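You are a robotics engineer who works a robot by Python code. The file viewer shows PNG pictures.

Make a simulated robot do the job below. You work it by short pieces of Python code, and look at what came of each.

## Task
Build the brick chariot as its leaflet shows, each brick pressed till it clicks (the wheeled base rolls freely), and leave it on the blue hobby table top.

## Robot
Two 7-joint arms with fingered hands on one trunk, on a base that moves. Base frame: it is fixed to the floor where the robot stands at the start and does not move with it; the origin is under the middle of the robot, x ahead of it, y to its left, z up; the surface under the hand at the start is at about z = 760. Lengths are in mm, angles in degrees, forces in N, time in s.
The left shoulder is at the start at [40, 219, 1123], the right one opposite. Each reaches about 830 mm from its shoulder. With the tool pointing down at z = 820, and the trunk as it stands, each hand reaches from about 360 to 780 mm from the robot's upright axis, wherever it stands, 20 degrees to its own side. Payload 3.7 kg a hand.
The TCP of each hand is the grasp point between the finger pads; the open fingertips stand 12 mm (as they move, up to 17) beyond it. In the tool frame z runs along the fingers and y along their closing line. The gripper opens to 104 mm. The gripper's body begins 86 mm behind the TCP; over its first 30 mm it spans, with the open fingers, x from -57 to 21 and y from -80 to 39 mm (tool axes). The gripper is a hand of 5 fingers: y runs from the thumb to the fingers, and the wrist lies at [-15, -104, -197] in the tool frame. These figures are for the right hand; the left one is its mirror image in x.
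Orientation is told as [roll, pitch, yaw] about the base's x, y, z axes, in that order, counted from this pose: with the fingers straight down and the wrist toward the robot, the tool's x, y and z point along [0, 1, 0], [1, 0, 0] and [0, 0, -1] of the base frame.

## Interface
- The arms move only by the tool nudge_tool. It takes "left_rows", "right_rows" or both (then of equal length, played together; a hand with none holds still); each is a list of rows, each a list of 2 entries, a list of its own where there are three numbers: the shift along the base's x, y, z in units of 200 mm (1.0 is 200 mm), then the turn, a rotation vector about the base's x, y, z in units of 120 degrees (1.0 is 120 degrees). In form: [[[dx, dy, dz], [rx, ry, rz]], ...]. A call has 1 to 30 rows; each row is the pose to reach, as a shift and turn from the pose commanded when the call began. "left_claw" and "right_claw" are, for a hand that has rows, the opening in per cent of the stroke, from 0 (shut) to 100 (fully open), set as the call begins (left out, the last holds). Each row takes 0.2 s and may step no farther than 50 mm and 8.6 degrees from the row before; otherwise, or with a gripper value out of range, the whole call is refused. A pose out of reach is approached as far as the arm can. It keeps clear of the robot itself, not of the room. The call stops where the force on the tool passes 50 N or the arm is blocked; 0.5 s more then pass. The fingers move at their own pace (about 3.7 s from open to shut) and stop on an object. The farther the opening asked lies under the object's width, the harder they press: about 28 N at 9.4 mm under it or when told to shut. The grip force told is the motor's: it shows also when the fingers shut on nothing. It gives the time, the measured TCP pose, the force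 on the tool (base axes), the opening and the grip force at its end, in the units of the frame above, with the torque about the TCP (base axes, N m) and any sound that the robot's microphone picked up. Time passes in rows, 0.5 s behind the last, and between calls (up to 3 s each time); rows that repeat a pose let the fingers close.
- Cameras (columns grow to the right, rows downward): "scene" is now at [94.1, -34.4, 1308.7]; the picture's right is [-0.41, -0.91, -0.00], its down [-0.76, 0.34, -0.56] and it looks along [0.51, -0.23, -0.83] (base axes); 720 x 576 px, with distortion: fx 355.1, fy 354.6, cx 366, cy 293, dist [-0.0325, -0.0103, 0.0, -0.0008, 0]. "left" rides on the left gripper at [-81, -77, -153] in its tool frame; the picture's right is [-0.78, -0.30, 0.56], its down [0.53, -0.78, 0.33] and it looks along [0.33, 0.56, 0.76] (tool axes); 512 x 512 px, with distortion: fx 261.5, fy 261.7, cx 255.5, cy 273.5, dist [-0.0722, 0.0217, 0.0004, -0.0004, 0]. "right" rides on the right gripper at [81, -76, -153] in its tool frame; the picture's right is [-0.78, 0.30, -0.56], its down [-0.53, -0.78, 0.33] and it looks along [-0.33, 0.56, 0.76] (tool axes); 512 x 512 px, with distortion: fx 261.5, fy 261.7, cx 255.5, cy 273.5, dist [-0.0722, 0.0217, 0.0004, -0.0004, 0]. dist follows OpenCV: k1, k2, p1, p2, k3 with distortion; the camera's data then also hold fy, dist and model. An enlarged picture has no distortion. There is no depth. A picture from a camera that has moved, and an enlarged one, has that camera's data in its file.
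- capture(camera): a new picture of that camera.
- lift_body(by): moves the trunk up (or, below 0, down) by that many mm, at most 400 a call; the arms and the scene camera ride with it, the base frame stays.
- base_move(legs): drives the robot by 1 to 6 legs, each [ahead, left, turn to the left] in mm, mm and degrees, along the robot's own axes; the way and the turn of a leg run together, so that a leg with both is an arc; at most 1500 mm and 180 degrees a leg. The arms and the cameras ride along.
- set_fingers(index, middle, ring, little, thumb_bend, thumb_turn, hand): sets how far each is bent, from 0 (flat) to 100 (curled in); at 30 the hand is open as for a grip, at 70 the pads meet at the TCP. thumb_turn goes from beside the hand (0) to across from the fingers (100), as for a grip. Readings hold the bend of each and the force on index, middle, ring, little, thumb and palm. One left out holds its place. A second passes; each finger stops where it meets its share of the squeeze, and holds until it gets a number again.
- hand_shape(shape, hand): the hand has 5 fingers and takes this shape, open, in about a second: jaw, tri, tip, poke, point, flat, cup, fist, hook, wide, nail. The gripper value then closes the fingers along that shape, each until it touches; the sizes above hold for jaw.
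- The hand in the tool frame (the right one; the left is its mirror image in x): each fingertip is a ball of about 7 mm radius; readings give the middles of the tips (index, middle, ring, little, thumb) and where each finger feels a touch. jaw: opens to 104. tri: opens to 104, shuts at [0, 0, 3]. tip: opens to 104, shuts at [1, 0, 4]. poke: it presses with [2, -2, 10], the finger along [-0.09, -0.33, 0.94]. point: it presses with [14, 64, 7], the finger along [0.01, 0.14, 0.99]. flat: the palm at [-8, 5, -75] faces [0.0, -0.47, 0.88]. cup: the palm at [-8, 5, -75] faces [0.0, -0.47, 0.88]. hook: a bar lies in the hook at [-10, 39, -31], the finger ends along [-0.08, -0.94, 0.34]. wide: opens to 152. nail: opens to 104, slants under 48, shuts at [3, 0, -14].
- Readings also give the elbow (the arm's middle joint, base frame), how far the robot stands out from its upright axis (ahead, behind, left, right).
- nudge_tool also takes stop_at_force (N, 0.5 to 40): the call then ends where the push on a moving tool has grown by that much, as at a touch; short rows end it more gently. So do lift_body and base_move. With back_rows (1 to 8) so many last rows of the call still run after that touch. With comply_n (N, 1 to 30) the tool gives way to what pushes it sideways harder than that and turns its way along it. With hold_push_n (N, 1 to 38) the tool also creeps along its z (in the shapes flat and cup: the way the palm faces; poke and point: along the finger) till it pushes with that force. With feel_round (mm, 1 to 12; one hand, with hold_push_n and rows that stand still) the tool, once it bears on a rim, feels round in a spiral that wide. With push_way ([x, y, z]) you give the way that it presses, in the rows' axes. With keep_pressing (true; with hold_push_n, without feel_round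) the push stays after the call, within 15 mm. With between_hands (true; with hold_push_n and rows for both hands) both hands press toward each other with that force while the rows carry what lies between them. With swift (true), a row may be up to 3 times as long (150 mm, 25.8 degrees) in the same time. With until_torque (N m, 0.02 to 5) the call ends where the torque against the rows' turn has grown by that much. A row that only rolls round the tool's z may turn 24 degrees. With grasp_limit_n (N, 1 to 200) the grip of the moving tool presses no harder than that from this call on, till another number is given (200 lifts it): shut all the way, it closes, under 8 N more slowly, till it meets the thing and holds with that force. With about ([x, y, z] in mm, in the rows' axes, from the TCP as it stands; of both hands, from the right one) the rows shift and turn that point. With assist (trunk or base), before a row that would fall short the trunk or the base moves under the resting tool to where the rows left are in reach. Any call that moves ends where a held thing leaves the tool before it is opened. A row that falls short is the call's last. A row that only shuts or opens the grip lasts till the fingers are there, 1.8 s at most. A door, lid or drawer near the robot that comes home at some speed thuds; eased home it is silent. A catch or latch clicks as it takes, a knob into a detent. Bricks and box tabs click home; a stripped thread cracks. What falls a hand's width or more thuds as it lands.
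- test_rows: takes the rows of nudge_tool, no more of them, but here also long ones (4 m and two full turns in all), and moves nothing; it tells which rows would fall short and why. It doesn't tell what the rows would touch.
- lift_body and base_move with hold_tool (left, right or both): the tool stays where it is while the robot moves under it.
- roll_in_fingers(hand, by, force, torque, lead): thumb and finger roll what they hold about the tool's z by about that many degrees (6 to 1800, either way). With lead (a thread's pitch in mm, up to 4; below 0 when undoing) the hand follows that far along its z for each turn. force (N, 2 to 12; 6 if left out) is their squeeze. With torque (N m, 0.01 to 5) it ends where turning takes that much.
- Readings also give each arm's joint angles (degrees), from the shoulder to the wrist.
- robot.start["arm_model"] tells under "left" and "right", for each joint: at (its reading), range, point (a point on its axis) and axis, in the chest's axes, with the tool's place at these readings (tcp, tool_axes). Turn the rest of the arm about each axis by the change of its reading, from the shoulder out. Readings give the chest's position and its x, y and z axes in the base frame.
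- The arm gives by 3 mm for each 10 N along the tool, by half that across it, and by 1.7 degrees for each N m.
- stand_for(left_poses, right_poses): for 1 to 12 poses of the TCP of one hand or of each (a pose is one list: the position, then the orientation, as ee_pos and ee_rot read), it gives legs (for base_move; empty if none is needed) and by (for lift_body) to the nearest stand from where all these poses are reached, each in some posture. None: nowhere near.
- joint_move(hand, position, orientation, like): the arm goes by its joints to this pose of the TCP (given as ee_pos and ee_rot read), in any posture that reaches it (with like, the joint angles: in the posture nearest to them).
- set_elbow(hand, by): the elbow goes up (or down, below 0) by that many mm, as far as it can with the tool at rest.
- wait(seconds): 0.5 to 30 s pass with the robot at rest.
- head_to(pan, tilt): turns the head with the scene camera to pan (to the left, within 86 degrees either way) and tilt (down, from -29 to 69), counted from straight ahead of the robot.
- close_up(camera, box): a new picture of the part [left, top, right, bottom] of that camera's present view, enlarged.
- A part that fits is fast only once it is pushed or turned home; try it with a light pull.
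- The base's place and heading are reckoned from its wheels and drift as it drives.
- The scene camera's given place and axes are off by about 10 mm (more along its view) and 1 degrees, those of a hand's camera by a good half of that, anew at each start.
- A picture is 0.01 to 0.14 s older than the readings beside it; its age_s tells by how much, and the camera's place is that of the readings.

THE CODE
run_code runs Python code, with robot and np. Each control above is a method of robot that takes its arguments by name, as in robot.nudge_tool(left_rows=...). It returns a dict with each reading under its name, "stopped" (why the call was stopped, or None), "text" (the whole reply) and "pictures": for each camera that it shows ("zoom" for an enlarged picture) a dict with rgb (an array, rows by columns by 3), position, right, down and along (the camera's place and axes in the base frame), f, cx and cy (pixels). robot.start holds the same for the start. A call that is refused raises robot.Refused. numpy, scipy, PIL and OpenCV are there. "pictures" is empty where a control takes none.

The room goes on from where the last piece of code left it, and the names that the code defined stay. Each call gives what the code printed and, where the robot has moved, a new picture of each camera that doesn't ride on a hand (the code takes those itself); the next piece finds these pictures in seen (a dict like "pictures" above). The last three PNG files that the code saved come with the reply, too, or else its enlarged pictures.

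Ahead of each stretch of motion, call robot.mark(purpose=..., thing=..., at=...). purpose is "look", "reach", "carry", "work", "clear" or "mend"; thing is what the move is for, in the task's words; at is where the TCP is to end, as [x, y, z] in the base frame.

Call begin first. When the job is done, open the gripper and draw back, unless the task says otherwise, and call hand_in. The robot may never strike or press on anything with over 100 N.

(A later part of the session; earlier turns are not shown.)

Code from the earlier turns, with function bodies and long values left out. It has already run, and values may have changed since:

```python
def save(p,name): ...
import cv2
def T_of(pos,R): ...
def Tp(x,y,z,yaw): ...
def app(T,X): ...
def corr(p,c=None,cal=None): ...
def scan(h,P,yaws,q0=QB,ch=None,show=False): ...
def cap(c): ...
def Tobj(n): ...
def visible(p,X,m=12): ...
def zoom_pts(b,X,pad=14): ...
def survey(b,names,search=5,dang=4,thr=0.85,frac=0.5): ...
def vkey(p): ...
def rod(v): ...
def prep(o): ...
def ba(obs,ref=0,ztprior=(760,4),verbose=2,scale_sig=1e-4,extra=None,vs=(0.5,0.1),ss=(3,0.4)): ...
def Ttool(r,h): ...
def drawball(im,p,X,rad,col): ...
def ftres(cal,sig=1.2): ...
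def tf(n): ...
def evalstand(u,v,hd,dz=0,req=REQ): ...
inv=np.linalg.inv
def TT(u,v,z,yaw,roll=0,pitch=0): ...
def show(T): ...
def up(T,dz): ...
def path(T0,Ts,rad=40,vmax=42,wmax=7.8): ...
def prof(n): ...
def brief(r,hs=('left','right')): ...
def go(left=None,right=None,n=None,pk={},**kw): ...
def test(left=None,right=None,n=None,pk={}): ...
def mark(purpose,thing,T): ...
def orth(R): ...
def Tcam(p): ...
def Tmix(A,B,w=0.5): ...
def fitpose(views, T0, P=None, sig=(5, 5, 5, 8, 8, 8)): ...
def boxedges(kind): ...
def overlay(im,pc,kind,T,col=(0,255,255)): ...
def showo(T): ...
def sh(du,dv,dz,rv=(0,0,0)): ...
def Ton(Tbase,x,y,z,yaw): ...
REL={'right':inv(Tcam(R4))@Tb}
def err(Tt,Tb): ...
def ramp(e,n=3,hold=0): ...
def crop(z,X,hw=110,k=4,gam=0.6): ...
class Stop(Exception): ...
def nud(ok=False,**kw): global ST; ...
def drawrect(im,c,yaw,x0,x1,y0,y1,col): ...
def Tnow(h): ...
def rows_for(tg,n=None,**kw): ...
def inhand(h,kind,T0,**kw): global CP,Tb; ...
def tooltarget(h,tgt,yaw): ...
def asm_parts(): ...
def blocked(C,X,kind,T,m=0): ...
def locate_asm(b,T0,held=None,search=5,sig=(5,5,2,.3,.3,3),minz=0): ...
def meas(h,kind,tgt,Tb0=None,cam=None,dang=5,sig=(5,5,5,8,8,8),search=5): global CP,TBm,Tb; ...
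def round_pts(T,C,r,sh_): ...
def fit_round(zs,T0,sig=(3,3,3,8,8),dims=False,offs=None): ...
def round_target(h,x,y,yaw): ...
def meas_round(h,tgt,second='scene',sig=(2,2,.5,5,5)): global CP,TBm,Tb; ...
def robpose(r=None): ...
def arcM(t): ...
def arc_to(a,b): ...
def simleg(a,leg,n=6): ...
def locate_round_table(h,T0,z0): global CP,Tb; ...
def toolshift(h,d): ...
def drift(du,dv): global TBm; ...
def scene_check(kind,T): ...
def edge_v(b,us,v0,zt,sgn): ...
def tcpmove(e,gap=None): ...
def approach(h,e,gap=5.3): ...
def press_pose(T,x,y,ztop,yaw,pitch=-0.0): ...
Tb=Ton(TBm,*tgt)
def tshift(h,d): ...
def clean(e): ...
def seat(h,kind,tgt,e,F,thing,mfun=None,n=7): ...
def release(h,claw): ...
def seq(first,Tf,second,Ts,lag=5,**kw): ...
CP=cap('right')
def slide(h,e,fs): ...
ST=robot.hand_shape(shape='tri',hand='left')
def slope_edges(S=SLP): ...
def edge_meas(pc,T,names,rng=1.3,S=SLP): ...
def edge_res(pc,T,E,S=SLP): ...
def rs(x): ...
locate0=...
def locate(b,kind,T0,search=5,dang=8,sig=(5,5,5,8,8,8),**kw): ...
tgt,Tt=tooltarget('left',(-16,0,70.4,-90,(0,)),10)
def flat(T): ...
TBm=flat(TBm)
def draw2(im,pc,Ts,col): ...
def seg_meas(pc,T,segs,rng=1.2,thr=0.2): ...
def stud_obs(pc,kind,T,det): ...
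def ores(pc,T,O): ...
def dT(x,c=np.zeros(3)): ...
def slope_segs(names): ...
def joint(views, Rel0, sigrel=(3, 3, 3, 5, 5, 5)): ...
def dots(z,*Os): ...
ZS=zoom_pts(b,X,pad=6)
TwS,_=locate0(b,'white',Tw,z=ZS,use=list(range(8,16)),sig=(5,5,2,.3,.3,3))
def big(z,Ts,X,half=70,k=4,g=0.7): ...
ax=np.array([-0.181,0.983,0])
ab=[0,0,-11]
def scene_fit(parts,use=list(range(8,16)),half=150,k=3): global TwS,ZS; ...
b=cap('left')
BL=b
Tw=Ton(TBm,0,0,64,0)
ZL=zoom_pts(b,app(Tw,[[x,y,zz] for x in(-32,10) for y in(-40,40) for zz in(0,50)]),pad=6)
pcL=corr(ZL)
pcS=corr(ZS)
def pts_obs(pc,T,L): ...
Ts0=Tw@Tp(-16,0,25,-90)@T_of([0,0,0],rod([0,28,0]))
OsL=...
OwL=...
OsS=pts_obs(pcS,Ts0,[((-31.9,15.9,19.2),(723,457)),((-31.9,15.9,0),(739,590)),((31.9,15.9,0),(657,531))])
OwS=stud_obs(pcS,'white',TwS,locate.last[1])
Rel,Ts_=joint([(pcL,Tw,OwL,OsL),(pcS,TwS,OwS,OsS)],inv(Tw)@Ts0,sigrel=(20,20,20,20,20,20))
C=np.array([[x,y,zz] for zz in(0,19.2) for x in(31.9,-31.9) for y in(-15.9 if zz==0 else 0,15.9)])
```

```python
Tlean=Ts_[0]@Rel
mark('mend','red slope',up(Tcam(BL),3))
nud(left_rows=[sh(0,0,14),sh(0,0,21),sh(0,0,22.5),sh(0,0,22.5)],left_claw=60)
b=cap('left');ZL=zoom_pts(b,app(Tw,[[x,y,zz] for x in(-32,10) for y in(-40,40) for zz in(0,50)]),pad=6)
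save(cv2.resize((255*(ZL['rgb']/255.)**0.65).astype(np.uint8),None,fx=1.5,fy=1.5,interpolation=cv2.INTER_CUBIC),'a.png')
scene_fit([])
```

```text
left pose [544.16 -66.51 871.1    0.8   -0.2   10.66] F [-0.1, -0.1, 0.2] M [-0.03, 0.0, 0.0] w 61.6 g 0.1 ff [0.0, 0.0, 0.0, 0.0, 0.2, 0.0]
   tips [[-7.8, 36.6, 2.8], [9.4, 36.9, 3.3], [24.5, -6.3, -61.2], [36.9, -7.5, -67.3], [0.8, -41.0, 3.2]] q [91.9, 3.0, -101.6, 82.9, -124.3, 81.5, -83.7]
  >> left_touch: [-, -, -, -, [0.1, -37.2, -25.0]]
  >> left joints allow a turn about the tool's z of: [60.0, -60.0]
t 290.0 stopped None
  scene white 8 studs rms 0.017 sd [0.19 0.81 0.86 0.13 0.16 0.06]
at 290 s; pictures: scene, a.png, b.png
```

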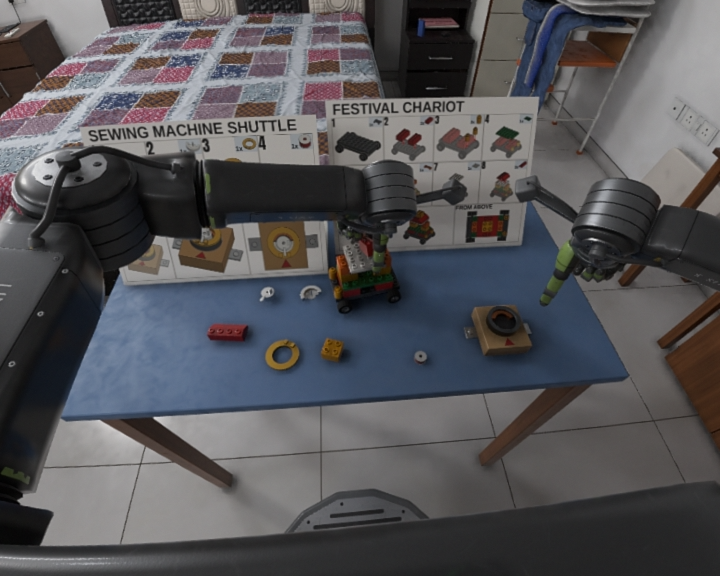

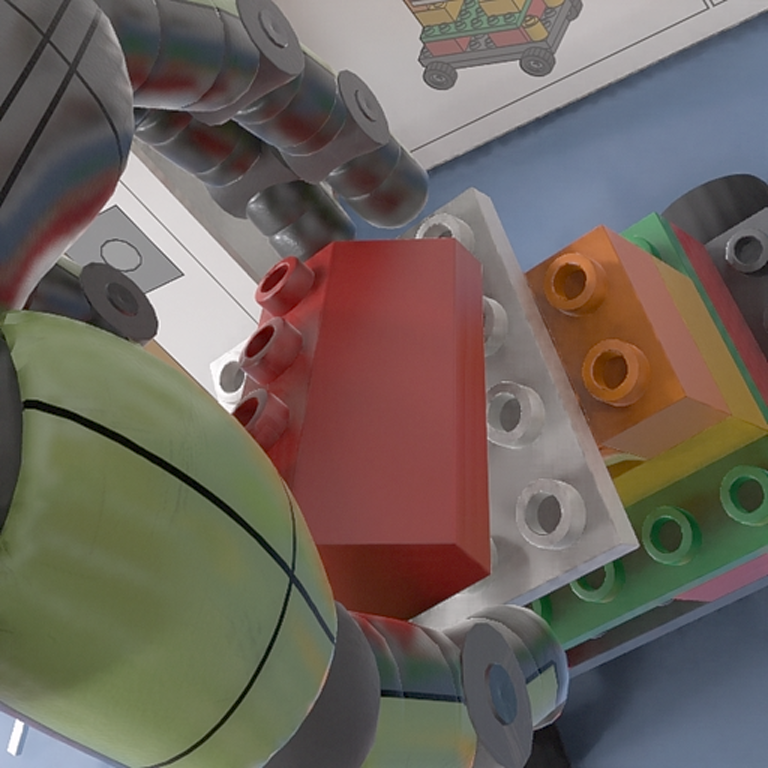

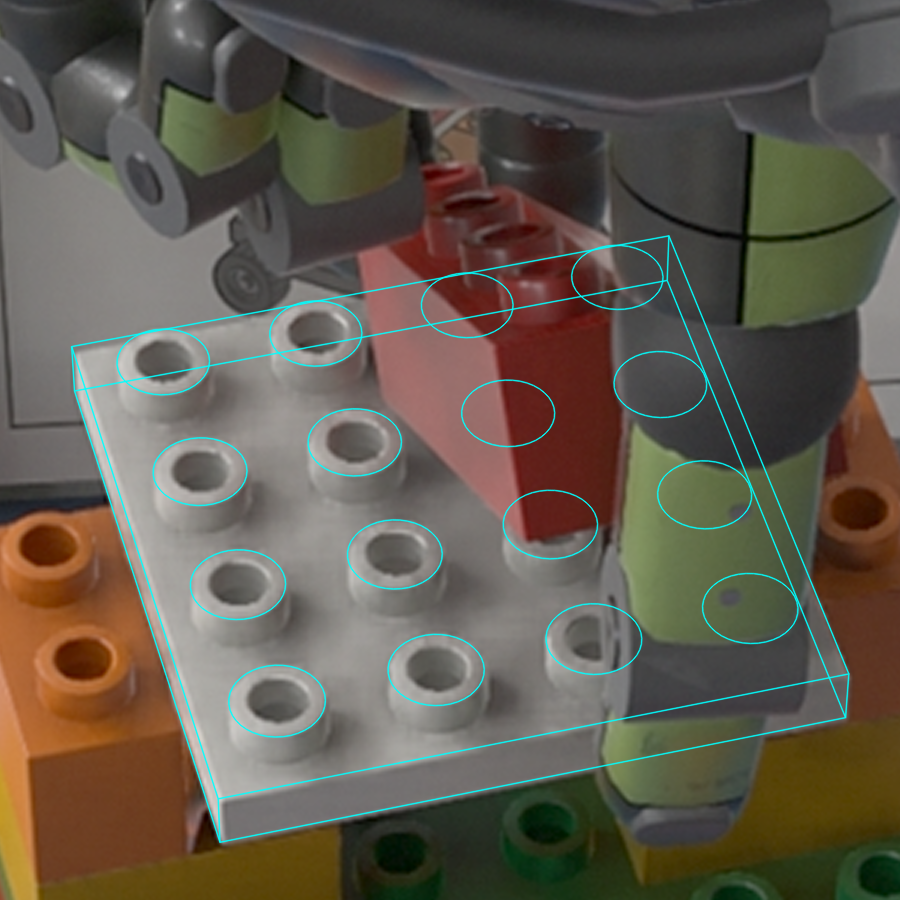

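```python
bk=np.array([-0.983,-0.181]);lf=np.array([-0.181,0.983])
rows=[sh(*(bk*a+lf*l),zz) for a,l,zz in [(0,0,0),(0.5,0,0),(1.5,0,0.3),(3,0,0.8),(5,0,1.5),(7.5,0.5,3),(11,1.5,6),(14.5,2.5,8),(15.5,3,8.5)]]
nud(left_rows=rows,left_claw=77)
e=meas('left','slope',tgt,Tb0=Ton(TBm,-12.5,15.6,73.6,-90),search=6)
scene_fit([('slope',(-12.5,15.6,73.6,-90))])
```

```text
left pose [528.69 -64.71 878.8    0.8   -0.2   10.66] F [0.0, -0.9, 0.5] M [-0.01, 0.02, 0.0] w 80.2 g 0.1 ff [0.1, 0.0, 0.0, 0.0, 0.0, 0.0]
   tips [[-9.5, 47.4, 3.4], [8.6, 46.7, 3.6], [24.8, -6.3, -55.1], [36.0, -9.3, -62.4], [0.2, -48.3, 3.1]] q [92.8, 3.8, -101.1, 87.1, -123.9, 83.8, -81.4]
  >> left joints allow a turn about the tool's z of: [70.0, -70.0]
t 292.5 stopped None
none found
  scene white 4 studs rms 0.009 sd [0.3  1.41 1.48 0.2  0.3  0.09]
at 293 s; pictures: scene, a.png, b.png
```

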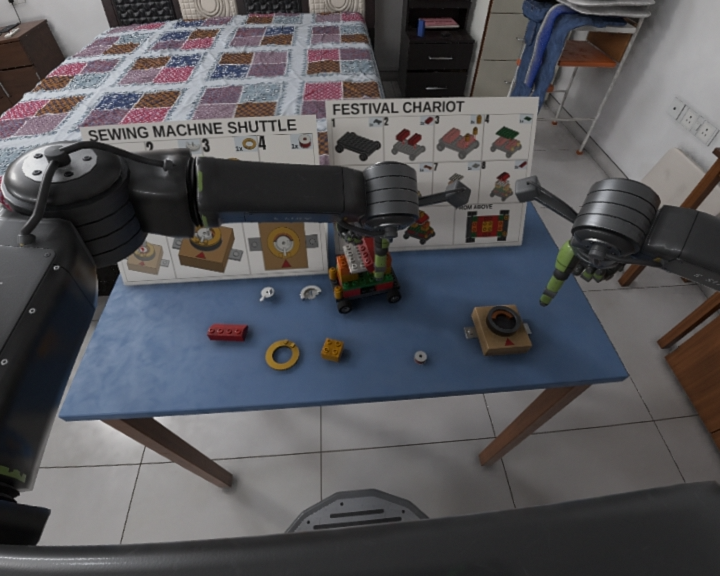

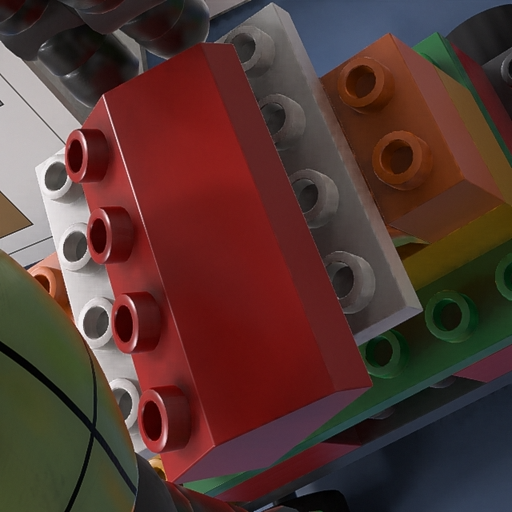

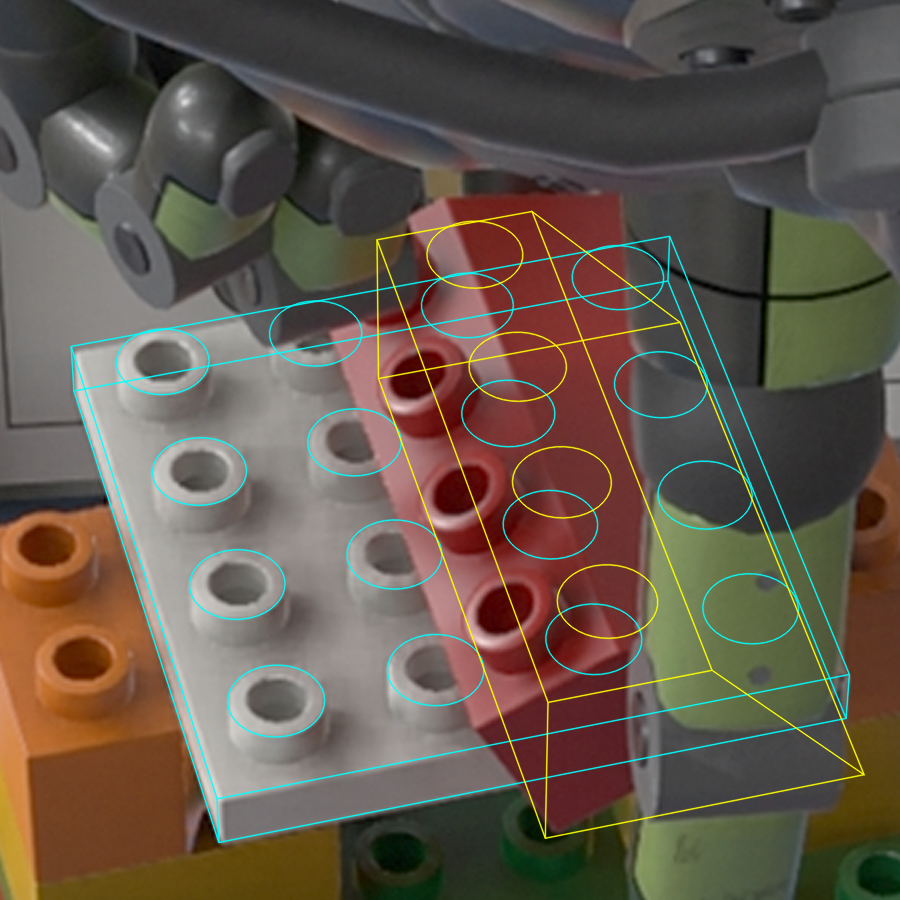

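```python
b=cap('left');BL=b;ZL=zoom_pts(b,app(Tw,[[x,y,zz] for x in(-32,20) for y in(-32,50) for zz in(0,30)]),pad=6)
save(cv2.resize((255*(ZL['rgb']/255.)**0.65).astype(np.uint8),None,fx=2,fy=2,interpolation=cv2.INTER_CUBIC),'a.png')
scene_fit([])
save(cv2.resize((255*(ZS['rgb']/255.)**0.65).astype(np.uint8),None,fx=2,fy=2,interpolation=cv2.INTER_CUBIC),'b.png')
```

```text
scene white 4 studs rms 0.009 sd [0.3  1.41 1.49 0.2  0.3  0.09]
at 293 s; pictures: a.png, b.png
```

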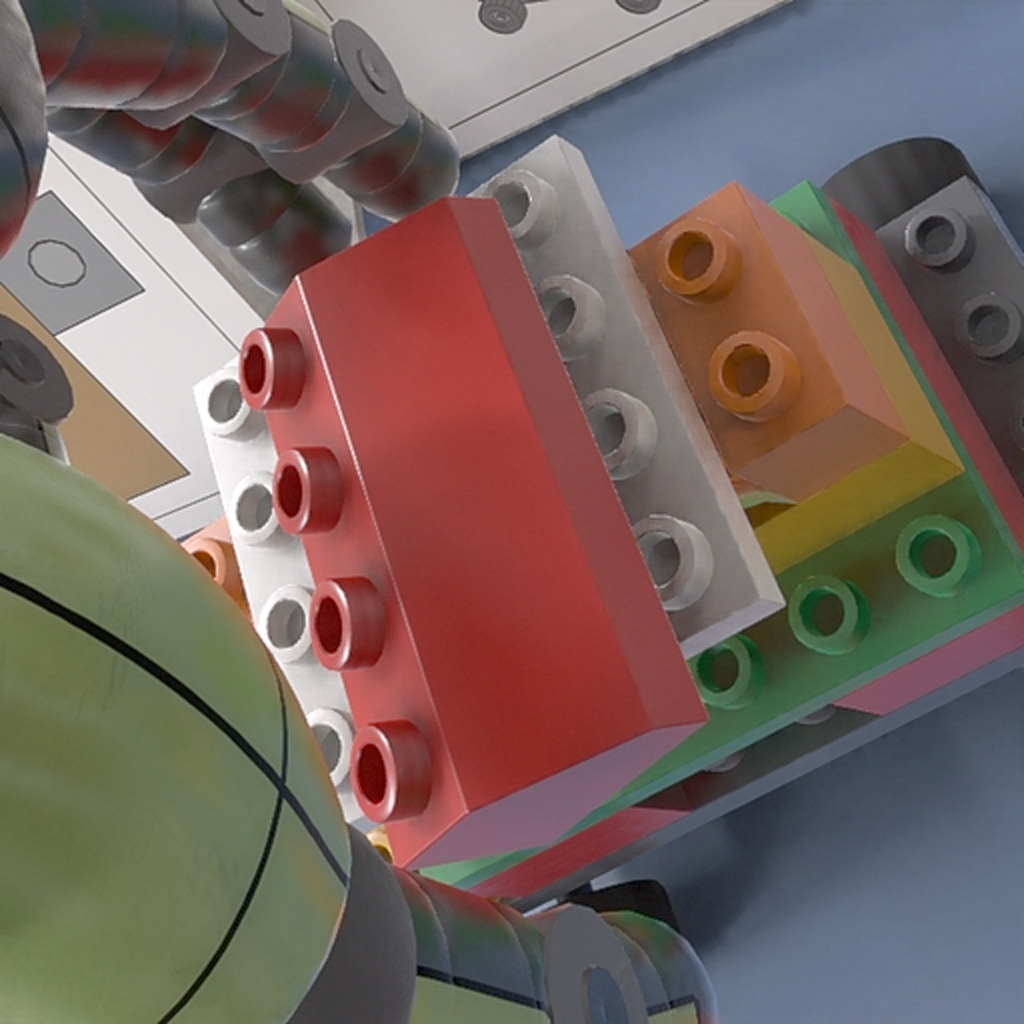

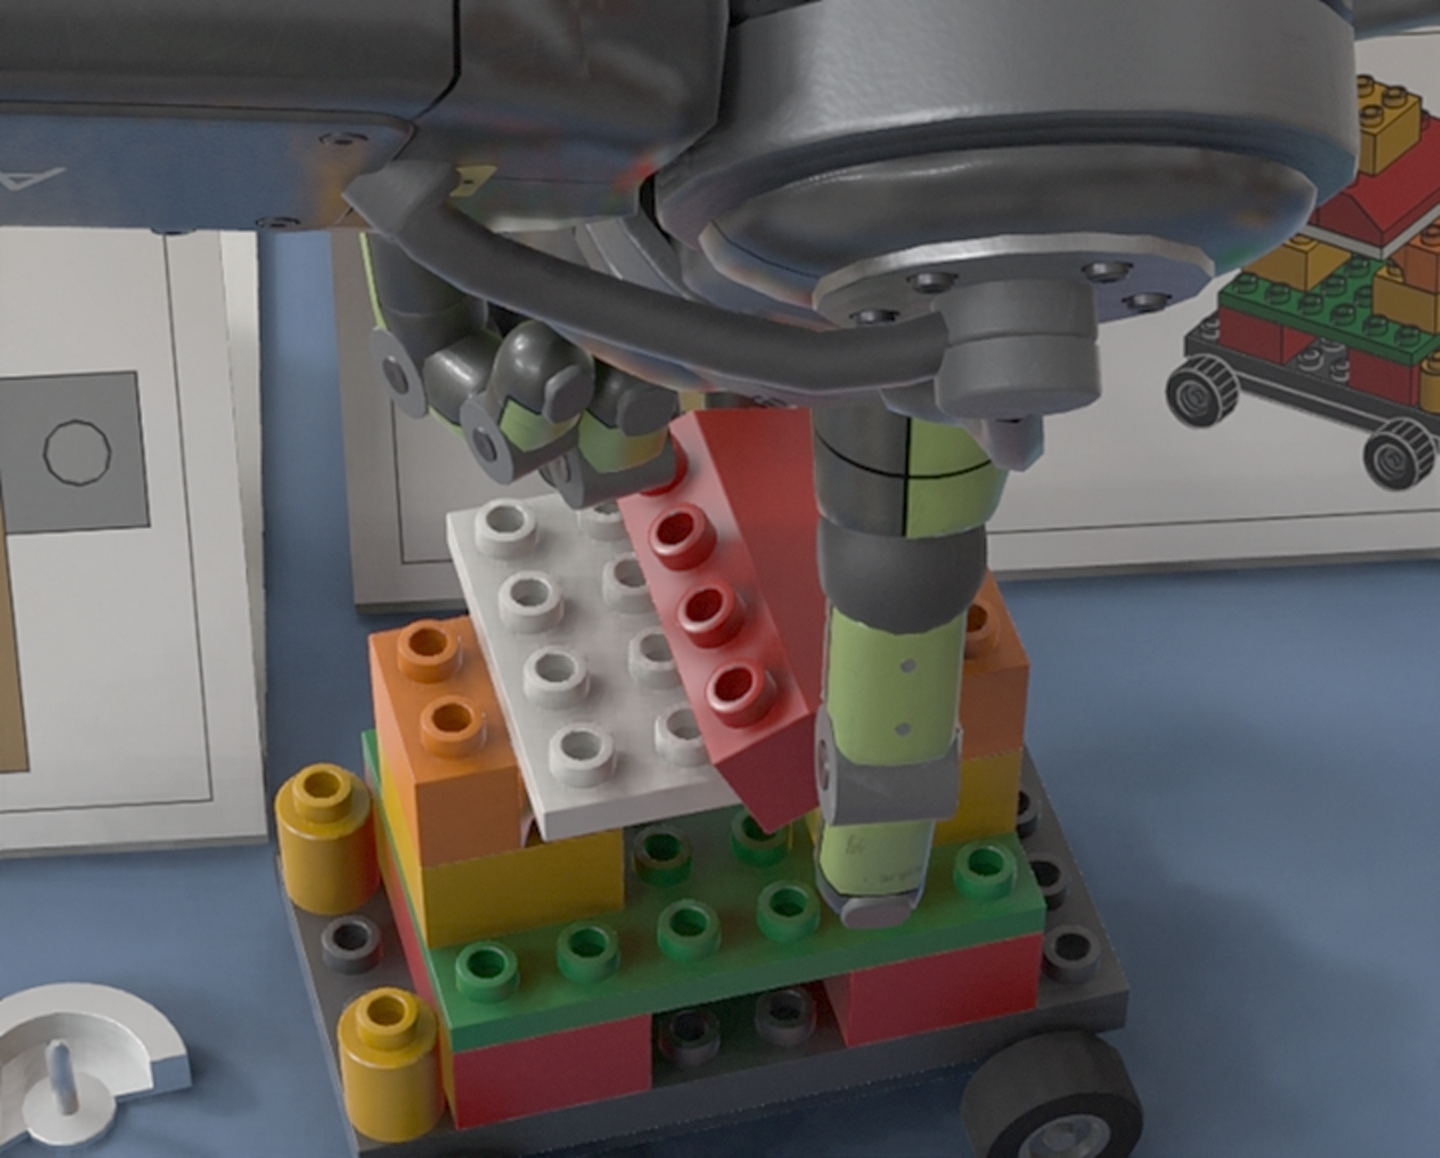

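```python
pcL=corr(ZL);pcS=corr(ZS)
Ts0=Tw@Tp(-14,14,13,-90)@T_of([0,0,0],rod([-23,0,0]))
OsL=pts_obs(pcL,Ts0,[((31.9,0,19.2),(299,277)),((31.9,-15.9,7.3),(447,196)),((31.9,-15.9,0),(494,198)),((-31.9,-15.9,7.3),(653,727)),((-31.9,-15.9,0),(708,720)),((-31.9,0,19.2),(470,812)),((24,8,22.6),(257,369)),((8,8,22.6),(291,490)),((-8,8,22.6),(329,624)),((-24,8,22.6),(373,773))])
OwL=pts_obs(pcL,Tw,[((-31.9,31.9,0),(786,605)),((-31.9,31.9,6.4),(758,599)),((-31.9,-31.9,6.4),(556,135)),((-31.9,-31.9,0),(583,152)),((31.9,-31.9,6.4),(193,388)),((24,-8,9.8),(253,507)),((24,8,9.8),(286,623))])
OsS=pts_obs(pcS,Ts0,[((-31.9,15.9,19.2),(714,765)),((-31.9,15.9,0),(768,835)),((31.9,0,19.2),(695,410)),((-31.9,0,19.2),(809,713)),((8,8,22.6),(674,528)),((-8,8,22.6),(702,604)),((-24,8,22.6),(732,684))])
OwS=stud_obs(pcS,'white',TwS,locate.last[1])+pts_obs(pcS,TwS,[((31.9,31.9,0),(546,840)),((31.9,-31.9,6.4),(447,515))])
Rel,Ts_=joint([(pcL,Tw,OwL,OsL),(pcS,TwS,OwS,OsS)],inv(Tw)@Ts0,sigrel=(20,20,20,20,20,20))
print('corners in plate frame\n',app(Rel,C)-[0,0,6.4])
Tsl=Ts_[0]@Rel
print('in tool\n',app(inv(Tcam(BL))@Tsl,C));print(showo(Tsl),showo(Ts_[0]))
Rw=REL['left'].copy();print(Rw)
for k in (1,0.5):
    Rw[:3,3]=[-2.5,0,16]
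    Tg=Tsl@inv(Rw);s=show(Tg);print(s)
    test(left=[TT(*s[:3],s[5],s[3]*k,0)])
```

```text
joint med 0.68 outl 2 of 60 sd [0.28 0.36 0.29 0.82 0.36 0.29]
corners in plate frame
 [[-26.51 -19.49  13.32]
 [  2.3  -19.22  -0.14]
 [-27.05  44.31  13.41]
 [  1.76  44.57  -0.04]
 [ -3.98 -19.31  23.98]
 [ 10.43 -19.18  17.25]
 [ -4.52  44.48  24.08]
 [  9.89  44.62  17.35]]
in tool
 [[-18.82  33.95   4.28]
 [  9.89  33.69  17.95]
 [-18.88 -29.84   3.18]
 [  9.83 -30.1   16.85]
 [  3.79  34.11  -6.22]
 [ 18.15  33.98   0.61]
 [  3.73 -29.68  -7.31]
 [ 18.08 -29.81  -0.48]]
[533.19 -69.1  868.11 -24.35  -3.96  11.77] [543.13 -54.64 854.98   0.23   0.9  100.23]
[[-0.    1.    0.01 -2.92]
 [ 1.    0.   -0.   -1.31]
 [-0.    0.01 -1.   14.15]
 [ 0.    0.    0.    1.  ]]
[531.82 -60.42 881.71 -23.98   1.15  10.75]
5 rows
every row is in reach
left fingertips at the last pose, as now bent (base frame): [[511.0, -280.0, 882.0], [515.0, -264.0, 875.0], [470.0, -215.0, 922.0], [470.0, -202.0, 924.0], [420.0, -252.0, 879.0]]
[531.82 -60.42 881.71 -23.98   1.15  10.75]
2 rows
every row is in reach
left fingertips at the last pose, as now bent (base frame): [[511.0, -280.0, 880.0], [515.0, -262.0, 876.0], [468.0, -224.0, 931.0], [468.0, -212.0, 935.0], [420.0, -251.0, 879.0]]
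at 293 s; pictures: scene
```

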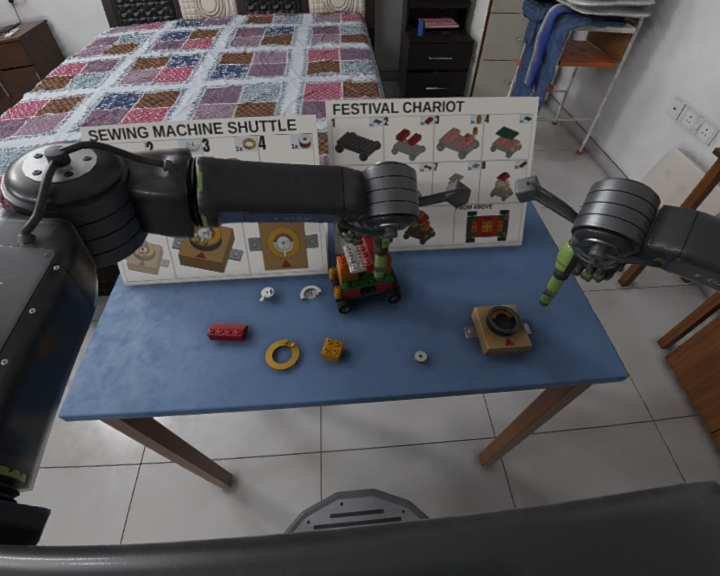

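```python
Tc=Tcam(BL);Tg=Tsl@inv(Rw)
d=err(Tg,Tc);print(d)
mark('mend','red slope',Tg)
nud(left_rows=ramp(d,5))
inhand('left','slope',Tsl,sig=(4,4,4,3,3,3))
ih=REL['left'][:3,3];assert abs(ih[0]+2.5)<2.5 and abs(ih[1])<3 and abs(ih[2]-16)<2.5
d=toolshift('left',ih-[-2.7,-0.5,15.3])
nud(left_rows=[sh(*d)]*5,left_claw=0)
inhand('left','slope',Tb,sig=(4,4,4,3,3,3))
save(CP['rgb'],'b.png')
```

```text
[  1.33   4.77   2.97 -24.58  -3.44   0.34]
left pose [530.96 -59.75 882.7  -24.     1.1   10.96] F [0.5, -0.3, 0.4] M [0.05, -0.02, -0.02] w 80.2 g 0.0 ff [0.0, 0.0, 0.1, 0.0, 0.0, 0.0]
   tips [[-9.5, 47.4, 3.4], [8.6, 46.7, 3.6], [24.8, -6.3, -55.1], [36.0, -9.3, -62.4], [0.2, -48.3, 3.1]] q [86.4, 19.7, -96.9, 101.3, -135.9, 67.2, -67.7]
  >> left joints allow a turn about the tool's z of: [150.0, -170.0]
t 293.8 stopped None
  slope 4 studs 16 edge pts rms 0.125 sd [0.13 0.12 0.22 0.27 0.26 0.16]
obj [532.53 -70.   869.89 -26.78  -5.41  11.67] tool [530.68 -59.58 882.52 -23.99   1.01  10.9 ] in hand [-4.52  0.07 15.85]
left pose [531.53 -63.2  881.4  -24.     0.9   10.96] F [-0.8, 0.2, 0.5] M [0.01, 0.01, 0.01] w 55.4 g 27.9 ff [11.9, 12.4, 0.0, 0.0, 24.4, 0.0]
   tips [[-9.0, 35.2, 4.2], [9.4, 35.9, 3.6], [25.1, -7.6, -58.3], [35.4, -7.9, -64.7], [0.0, -36.5, 3.3]] q [86.4, 19.3, -96.9, 100.9, -135.8, 67.1, -67.8]
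  >> left_mean force: [-0.08, -0.02, 0.0]
  >> left_touch: [[-8.6, 31.5, 3.4], [9.1, 32.8, 4.2], -, -, [0.4, -32.0, 2.4]]
  >> right_mean force: [0.14, 0.1, 0.11]
  >> left joints allow a turn about the tool's z of: [150.0, -140.0]
t 295.3 stopped None
  slope 4 studs 16 edge pts rms 0.132 sd [0.13 0.14 0.22 0.28 0.27 0.17]
obj [532.71 -71.58 870.23 -25.19  -5.61  12.04] tool [532.06 -63.6  882.48 -23.95   0.98  10.88] in hand [-2.3  -0.65 14.44]
at 295 s; pictures: scene, a.png, b.png
```

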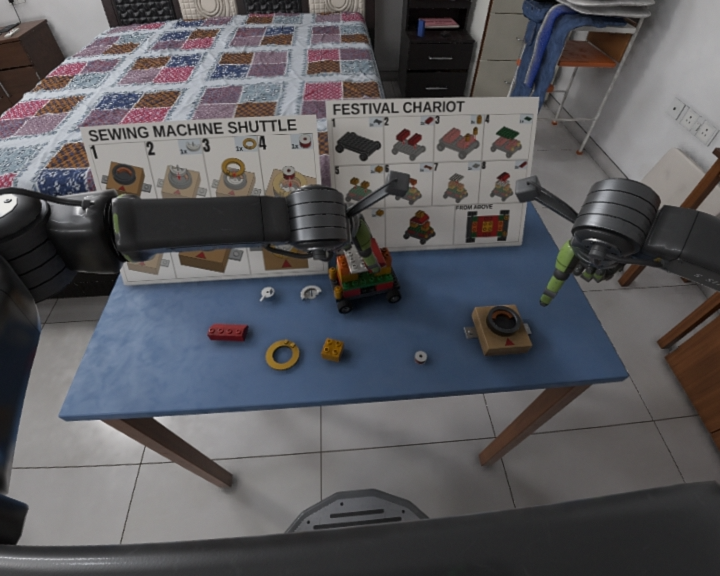

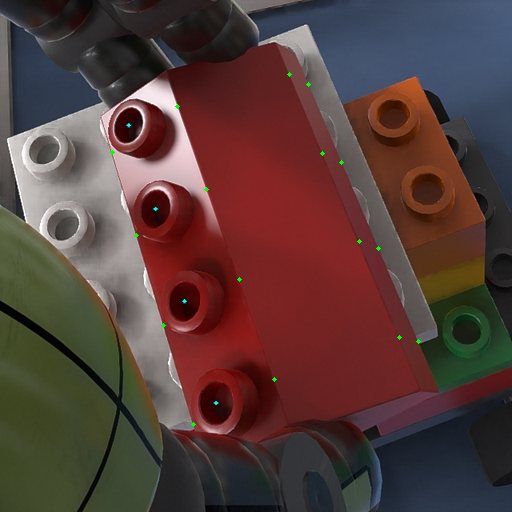

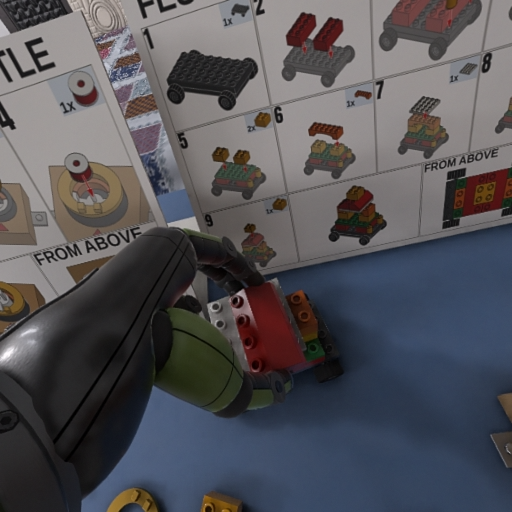

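```python
TBm=flat(Ts_[0]@inv(Ton(np.eye(4),0,0,64,0)));print(showo(TBm))
TBm,_=locate_asm(CP,TBm,('slope',Tb));TBm=flat(TBm);print(showo(TBm))
tgt,Tt=tooltarget('left',(-16,0,70.4,-90,(0,)),10);s=show(Tt);print(s)
Tt=TT(*s[:3],s[5],0.6*s[3],s[4])
L0=Tnow('left')
mark('carry','red slope',Tt)
go(left=[up(L0,10),up(Tt,10)],pk=dict(vmax=8,wmax=7,rad=5))
inhand('left','slope',Tcam(cap('left'))@REL['left'])
e=meas('left','slope',tgt)
scene_fit([('slope',(-16,0,70.4-e[2],-90))])
```

```text
[541.62 -54.25 759.29   0.     0.   100.23]
  left asm 6 of 12 rms 0.064 sd [0.03 0.08 0.17 0.08 0.08 0.06]
[542.84 -56.93 761.28   0.     0.   100.36]
[546.32 -70.66 877.86   1.82   1.26  10.96]
left pose [545.84 -70.79 889.6    1.     1.6   10.86] F [-0.4, 0.6, 0.4] M [0.01, 0.01, 0.02] w 51.3 g 28.2 ff [13.5, 14.2, 0.0, 0.0, 27.6, 0.1]
   tips [[-7.8, 36.2, 4.0], [9.4, 35.9, 3.6], [25.2, -5.0, -65.1], [37.6, -6.3, -71.6], [0.0, -36.5, 3.3]] q [93.8, 2.1, -100.4, 81.0, -120.4, 82.2, -86.0]
  >> left_touch: [[-7.4, 31.7, 4.2], [8.9, 31.4, 4.2], -, -, [-0.5, -31.6, 3.7]]
  >> left joints allow a turn about the tool's z of: [60.0, -60.0]
t 297.2 stopped None
  slope 4 studs 16 edge pts rms 0.097 sd [0.12 0.12 0.21 0.27 0.25 0.15]
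obj [545.3  -73.26 873.85  -0.71   0.66  10.8 ] tool [545.95 -71.22 888.27   1.05   1.57  10.86] in hand [-2.15 -0.63 14.41]
  slope 4 studs 16 edge pts rms 0.101 sd [0.12 0.12 0.21 0.27 0.25 0.15]
  left asm 9 of 14 rms 0.079 sd [0.05 0.05 0.14 0.04 0.04 0.05]
ERR [ -0.05   1.88 -11.39   0.89  -0.69  -0.49] base [542.39 -55.4  760.38   0.14  -0.01 100.34] in hand [[-2.14 -0.64 14.43]] tool [545.95 -71.22 888.27   1.05   1.57  10.86]
  scene white 8 studs rms 0.015 sd [0.18 0.8  0.84 0.13 0.16 0.06]
at 297 s; pictures: scene, a.png, b.png
```

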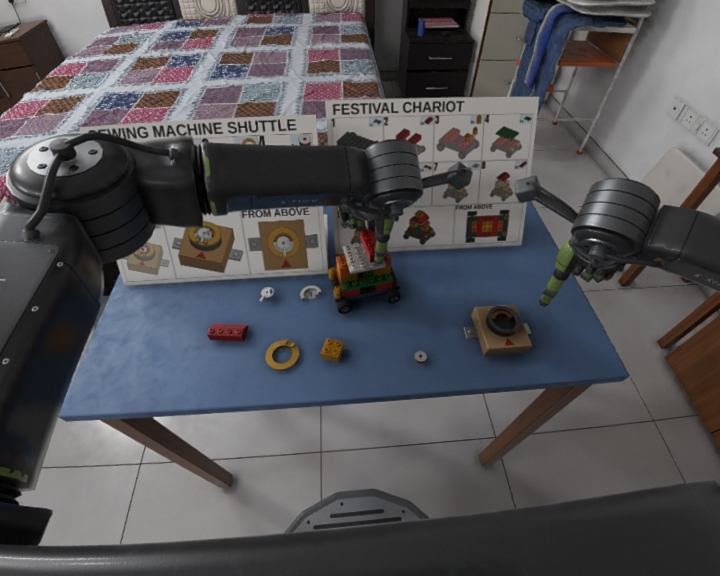

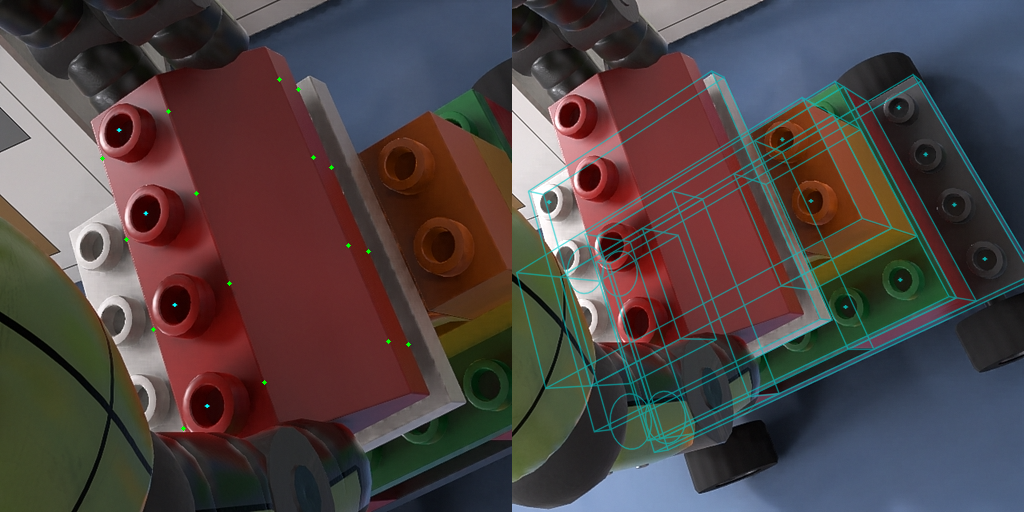

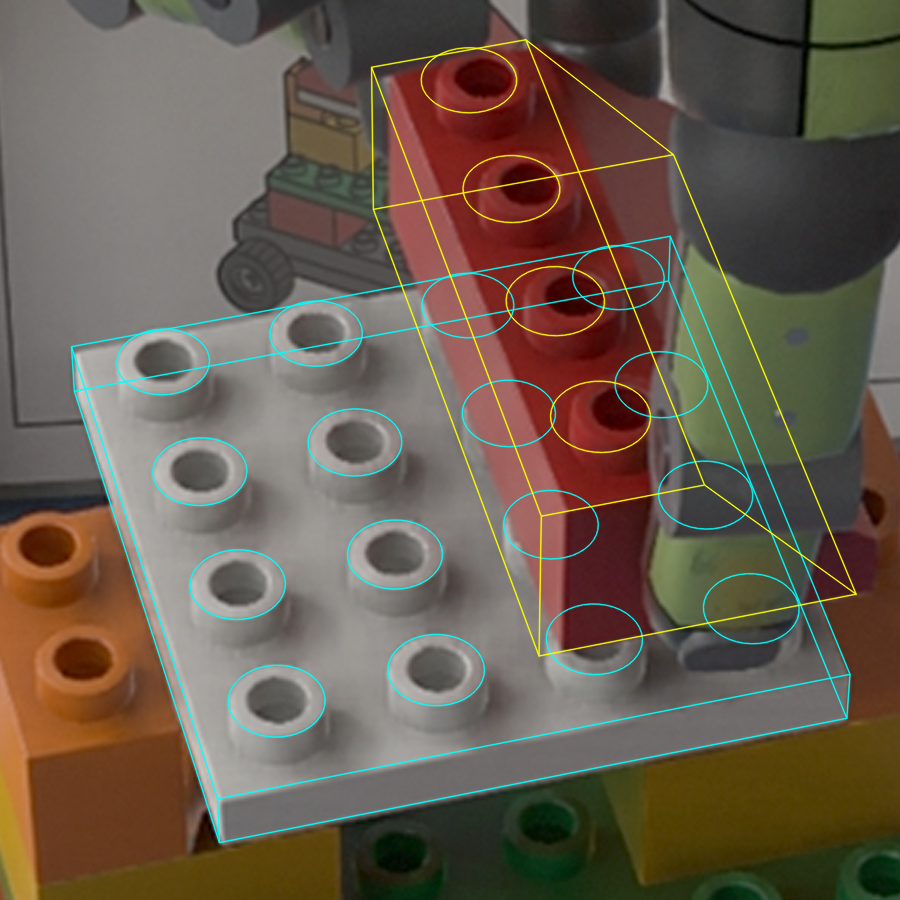

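```python
e=seat('left','slope',tgt,e,20,'red slope',n=5)
scene_fit([('slope',(-16,0,73.4,-90))])
```

```text
left pose [546.99 -67.82 882.2    1.9    1.5   10.66] F [-1.1, -0.8, -0.1] M [-0.02, 0.0, 0.0] w 51.3 g 28.2 ff [13.5, 14.1, 0.0, 0.1, 27.6, 0.0]
   tips [[-7.8, 36.2, 4.0], [9.4, 35.9, 3.6], [25.2, -5.0, -65.1], [37.6, -6.3, -71.6], [0.0, -36.5, 3.3]] q [93.4, 1.9, -101.1, 80.7, -120.8, 82.1, -86.4]
  >> left_touch: [[-8.5, 32.4, 3.3], [9.8, 32.5, 3.6], -, -, [0.2, -31.4, 3.8]]
  >> left joints allow a turn about the tool's z of: [60.0, -60.0]
t 298.0 stopped None
  slope 4 studs 16 edge pts rms 0.082 sd [0.13 0.12 0.22 0.28 0.27 0.16]
  left asm 9 of 14 rms 0.068 sd [0.05 0.05 0.14 0.05 0.05 0.05]
ERR [-0.59 -0.62 -5.73 -0.01 -0.55 -0.09] base [542.48 -55.12 758.71   0.14   0.1  100.44] in hand [[-2.08 -0.52 14.58]] tool [546.73 -68.74 881.11   2.03   1.5   10.66]
left pose [547.37 -70.59 878.6    1.5    0.9   10.66] F [0.2, -0.2, 19.6] M [0.02, 0.04, 0.0] w 51.0 g 28.2 ff [13.6, 14.3, 0.1, 0.0, 28.3, 0.0]
   tips [[-8.9, 34.7, 4.0], [9.4, 35.9, 3.6], [25.2, -5.0, -65.1], [37.6, -6.3, -71.6], [0.4, -36.6, 2.5]] q [92.9, 1.6, -101.5, 80.3, -121.8, 81.4, -85.8]
  >> left_mean force: [-0.06, -0.21, 15.62]
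  >> left_touch: [[-7.9, 30.6, 4.6], [10.0, 31.9, 4.6], -, -, [-0.2, -32.2, 3.3]]
  >> right_mean force: [0.06, 0.16, 0.02]
  >> left joints allow a turn about the tool's z of: [60.0, -60.0]
t 299.2 stopped None
  slope 4 studs 16 edge pts rms 0.094 sd [0.14 0.16 0.26 0.27 0.29 0.2 ]
  left asm 9 of 14 rms 0.079 sd [0.05 0.05 0.13 0.04 0.04 0.05]
ERR [-0.04  0.46 -2.84  1.77  0.27  0.03] base [543.51 -55.09 759.46   0.08  -0.11 100.32] in hand [[-2.17 -1.   13.16]] tool [547.03 -69.39 877.57   1.49   0.75  10.59]
  scene white 8 studs rms 0.018 sd [0.19 0.81 0.85 0.13 0.16 0.06]
at 299 s; pictures: scene, a.png, b.png
```

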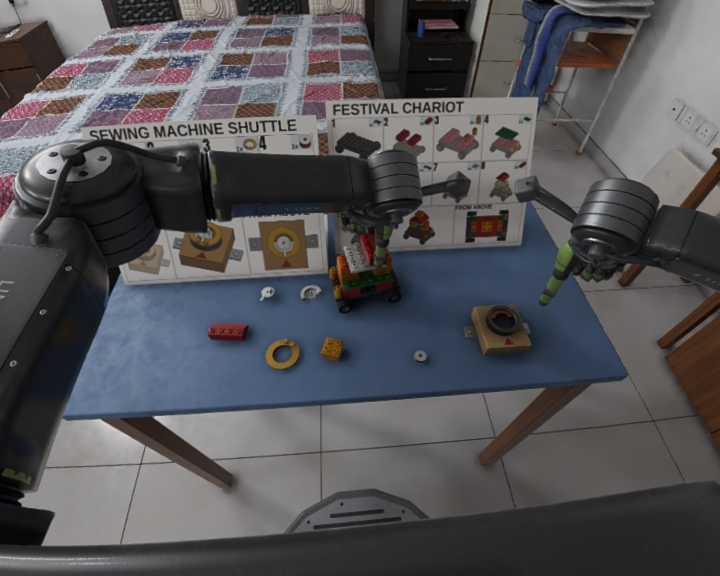

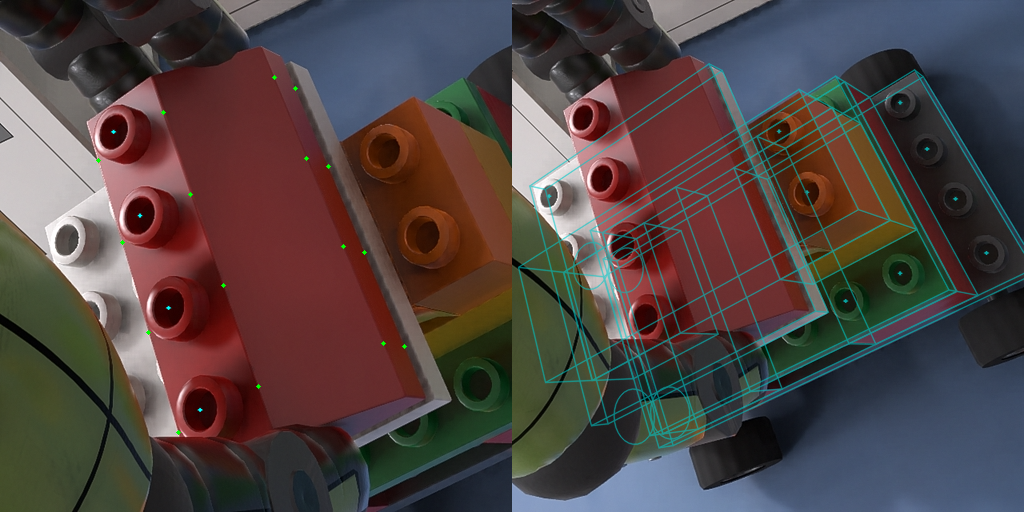

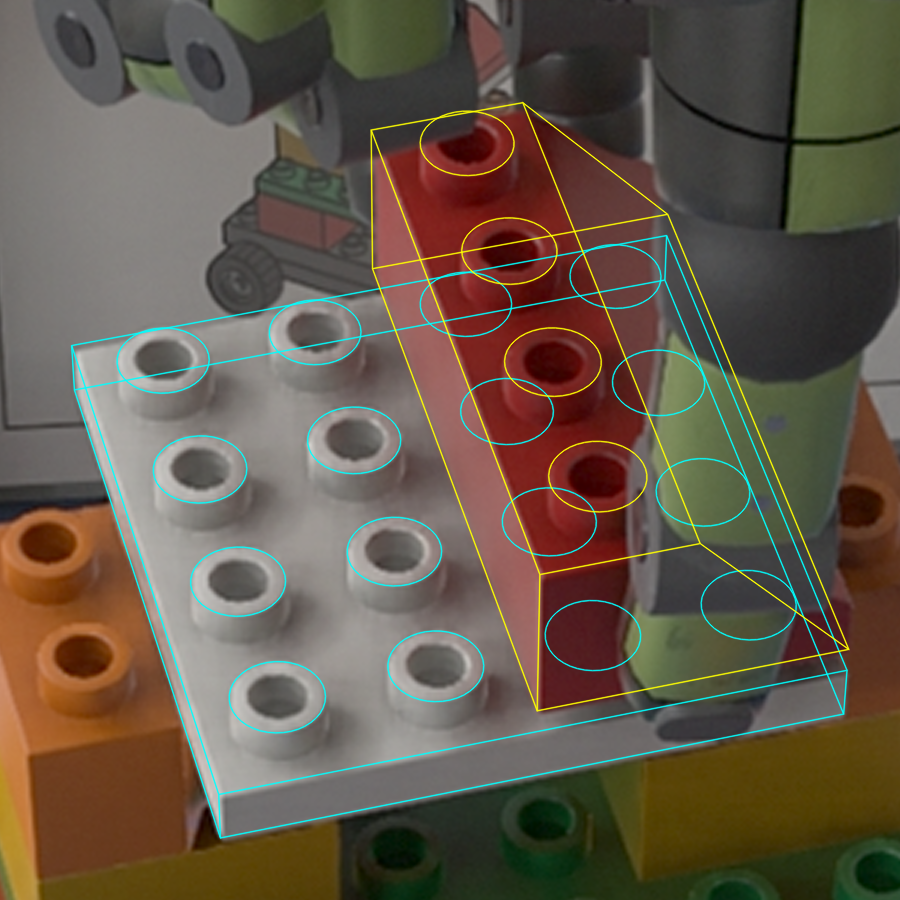

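```python
tgtS1=tgt
TS=Ton(flat(TBm),-16,0,73.4,-90)
def ridge_pose(h,TS,tips,gap,y=-0.8,pitch=-0.7):
    a,t=np.array(tips[1]),np.array(tips[4]);mid=(a+t)/2
    yaw=showo(TS)[5];yaw=(yaw+90)%180-90-np.degrees(np.arctan2(a[0]-t[0],a[1]-t[1]))
    T=TT(0,0,0,yaw,0,pitch);T[:3,3]=app(TS,[0,y,19.2+7+gap])[0]-T[:3,:3]@mid;return T
tips0=[[-8.6,15.5,3.8],[8.6,15,3.8],0,0,[0,-15.8,3.2]]
PP=ridge_pose('left',TS,tips0,0);print(show(PP))
mark('reach','red slope',PP)
release('left',72)
L0=Tnow('left');print(show(L0))
nud(left_rows=ramp([0,0,show(PP)[2]+8-show(L0)[2]],3))
go(left=[up(PP,7)],n=9,left_claw=14)
TS,im=locate0(cap('left'),'slope',TS,sig=(4,4,2,.2,.2,1));CP=cap('left');save(im,'a.png');print(showo(TS))
scene_fit([('slope',(-16,0,73.4,-90))])
```

```text
[546.48 -75.91 894.25   0.    -0.7   -5.28]
left pose [545.27 -68.65 880.     2.     1.4   10.56] F [0.7, 0.2, -1.6] M [-0.06, -0.01, 0.01] w 51.0 g 27.6 ff [13.6, 13.9, 0.1, 0.0, 27.4, 0.0]
   tips [[-8.9, 34.7, 4.0], [9.4, 35.9, 3.6], [25.2, -5.0, -65.1], [37.6, -6.3, -71.6], [0.4, -36.6, 2.5]] q [93.4, 1.8, -101.4, 80.9, -121.0, 82.1, -85.9]
  >> left_touch: [[-8.0, 31.3, 4.0], [9.3, 32.1, 4.8], -, -, [-0.3, -31.8, 2.6]]
  >> left joints allow a turn about the tool's z of: [60.0, -60.0]
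t 300.1 stopped None
left pose [544.08 -68.38 882.8    2.     1.4   10.56] F [0.1, -0.3, -0.7] M [0.02, -0.02, 0.01] w 77.7 g 0.2 ff [0.0, 0.0, 0.0, 0.1, 0.0, 0.1]
   tips [[-9.0, 44.8, 4.1], [8.8, 45.5, 4.1], [24.7, -6.0, -64.0], [37.8, -6.6, -69.1], [-0.2, -45.7, 3.3]] q [93.6, 1.9, -101.2, 80.9, -120.7, 82.2, -86.1]
  >> left joints allow a turn about the tool's z of: [60.0, -60.0]
t 301.0 stopped None
[545.24 -68.1  882.43   2.     1.38  10.62]
left pose [545.31 -68.74 903.5    2.     1.4   10.56] F [-0.6, 0.8, 0.3] M [0.03, -0.01, -0.05] w 76.4 g 0.2 ff [0.0, 0.0, 0.1, 0.1, 0.0, 0.0]
   tips [[-9.0, 44.8, 4.1], [8.8, 45.5, 4.1], [24.8, -6.7, -55.3], [36.8, -7.8, -61.6], [-0.2, -45.7, 3.3]] q [95.5, 2.0, -99.8, 81.1, -118.9, 83.5, -87.3]
  >> left joints allow a turn about the tool's z of: [60.0, -60.0]
t 302.1 stopped None
left pose [545.57 -74.58 901.1    0.2   -0.5   -5.54] F [-0.5, 0.6, 0.5] M [0.02, 0.03, 0.0] w 13.6 g 0.0 ff [0.0, 0.0, 0.0, 0.0, 0.0, 0.0]
   tips [[-8.8, 14.1, 4.2], [8.6, 14.0, 3.9], [24.8, -6.7, -55.3], [36.2, -8.5, -61.4], [0.3, -14.5, 3.1]] q [95.1, 7.3, -100.4, 87.0, -122.3, 72.2, -97.8]
  >> left joints allow a turn about the tool's z of: [50.0, -80.0]
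t 304.2 stopped None
  left slope 2 studs rms 0.002 sd [0.23 0.2  0.46 0.2  0.2  0.16]
[542.96 -71.26 864.51   0.    -0.01  10.92]
  scene white 8 studs rms 0.016 sd [0.18 0.8  0.84 0.13 0.16 0.06]
at 304 s; pictures: scene, a.png, b.png
```

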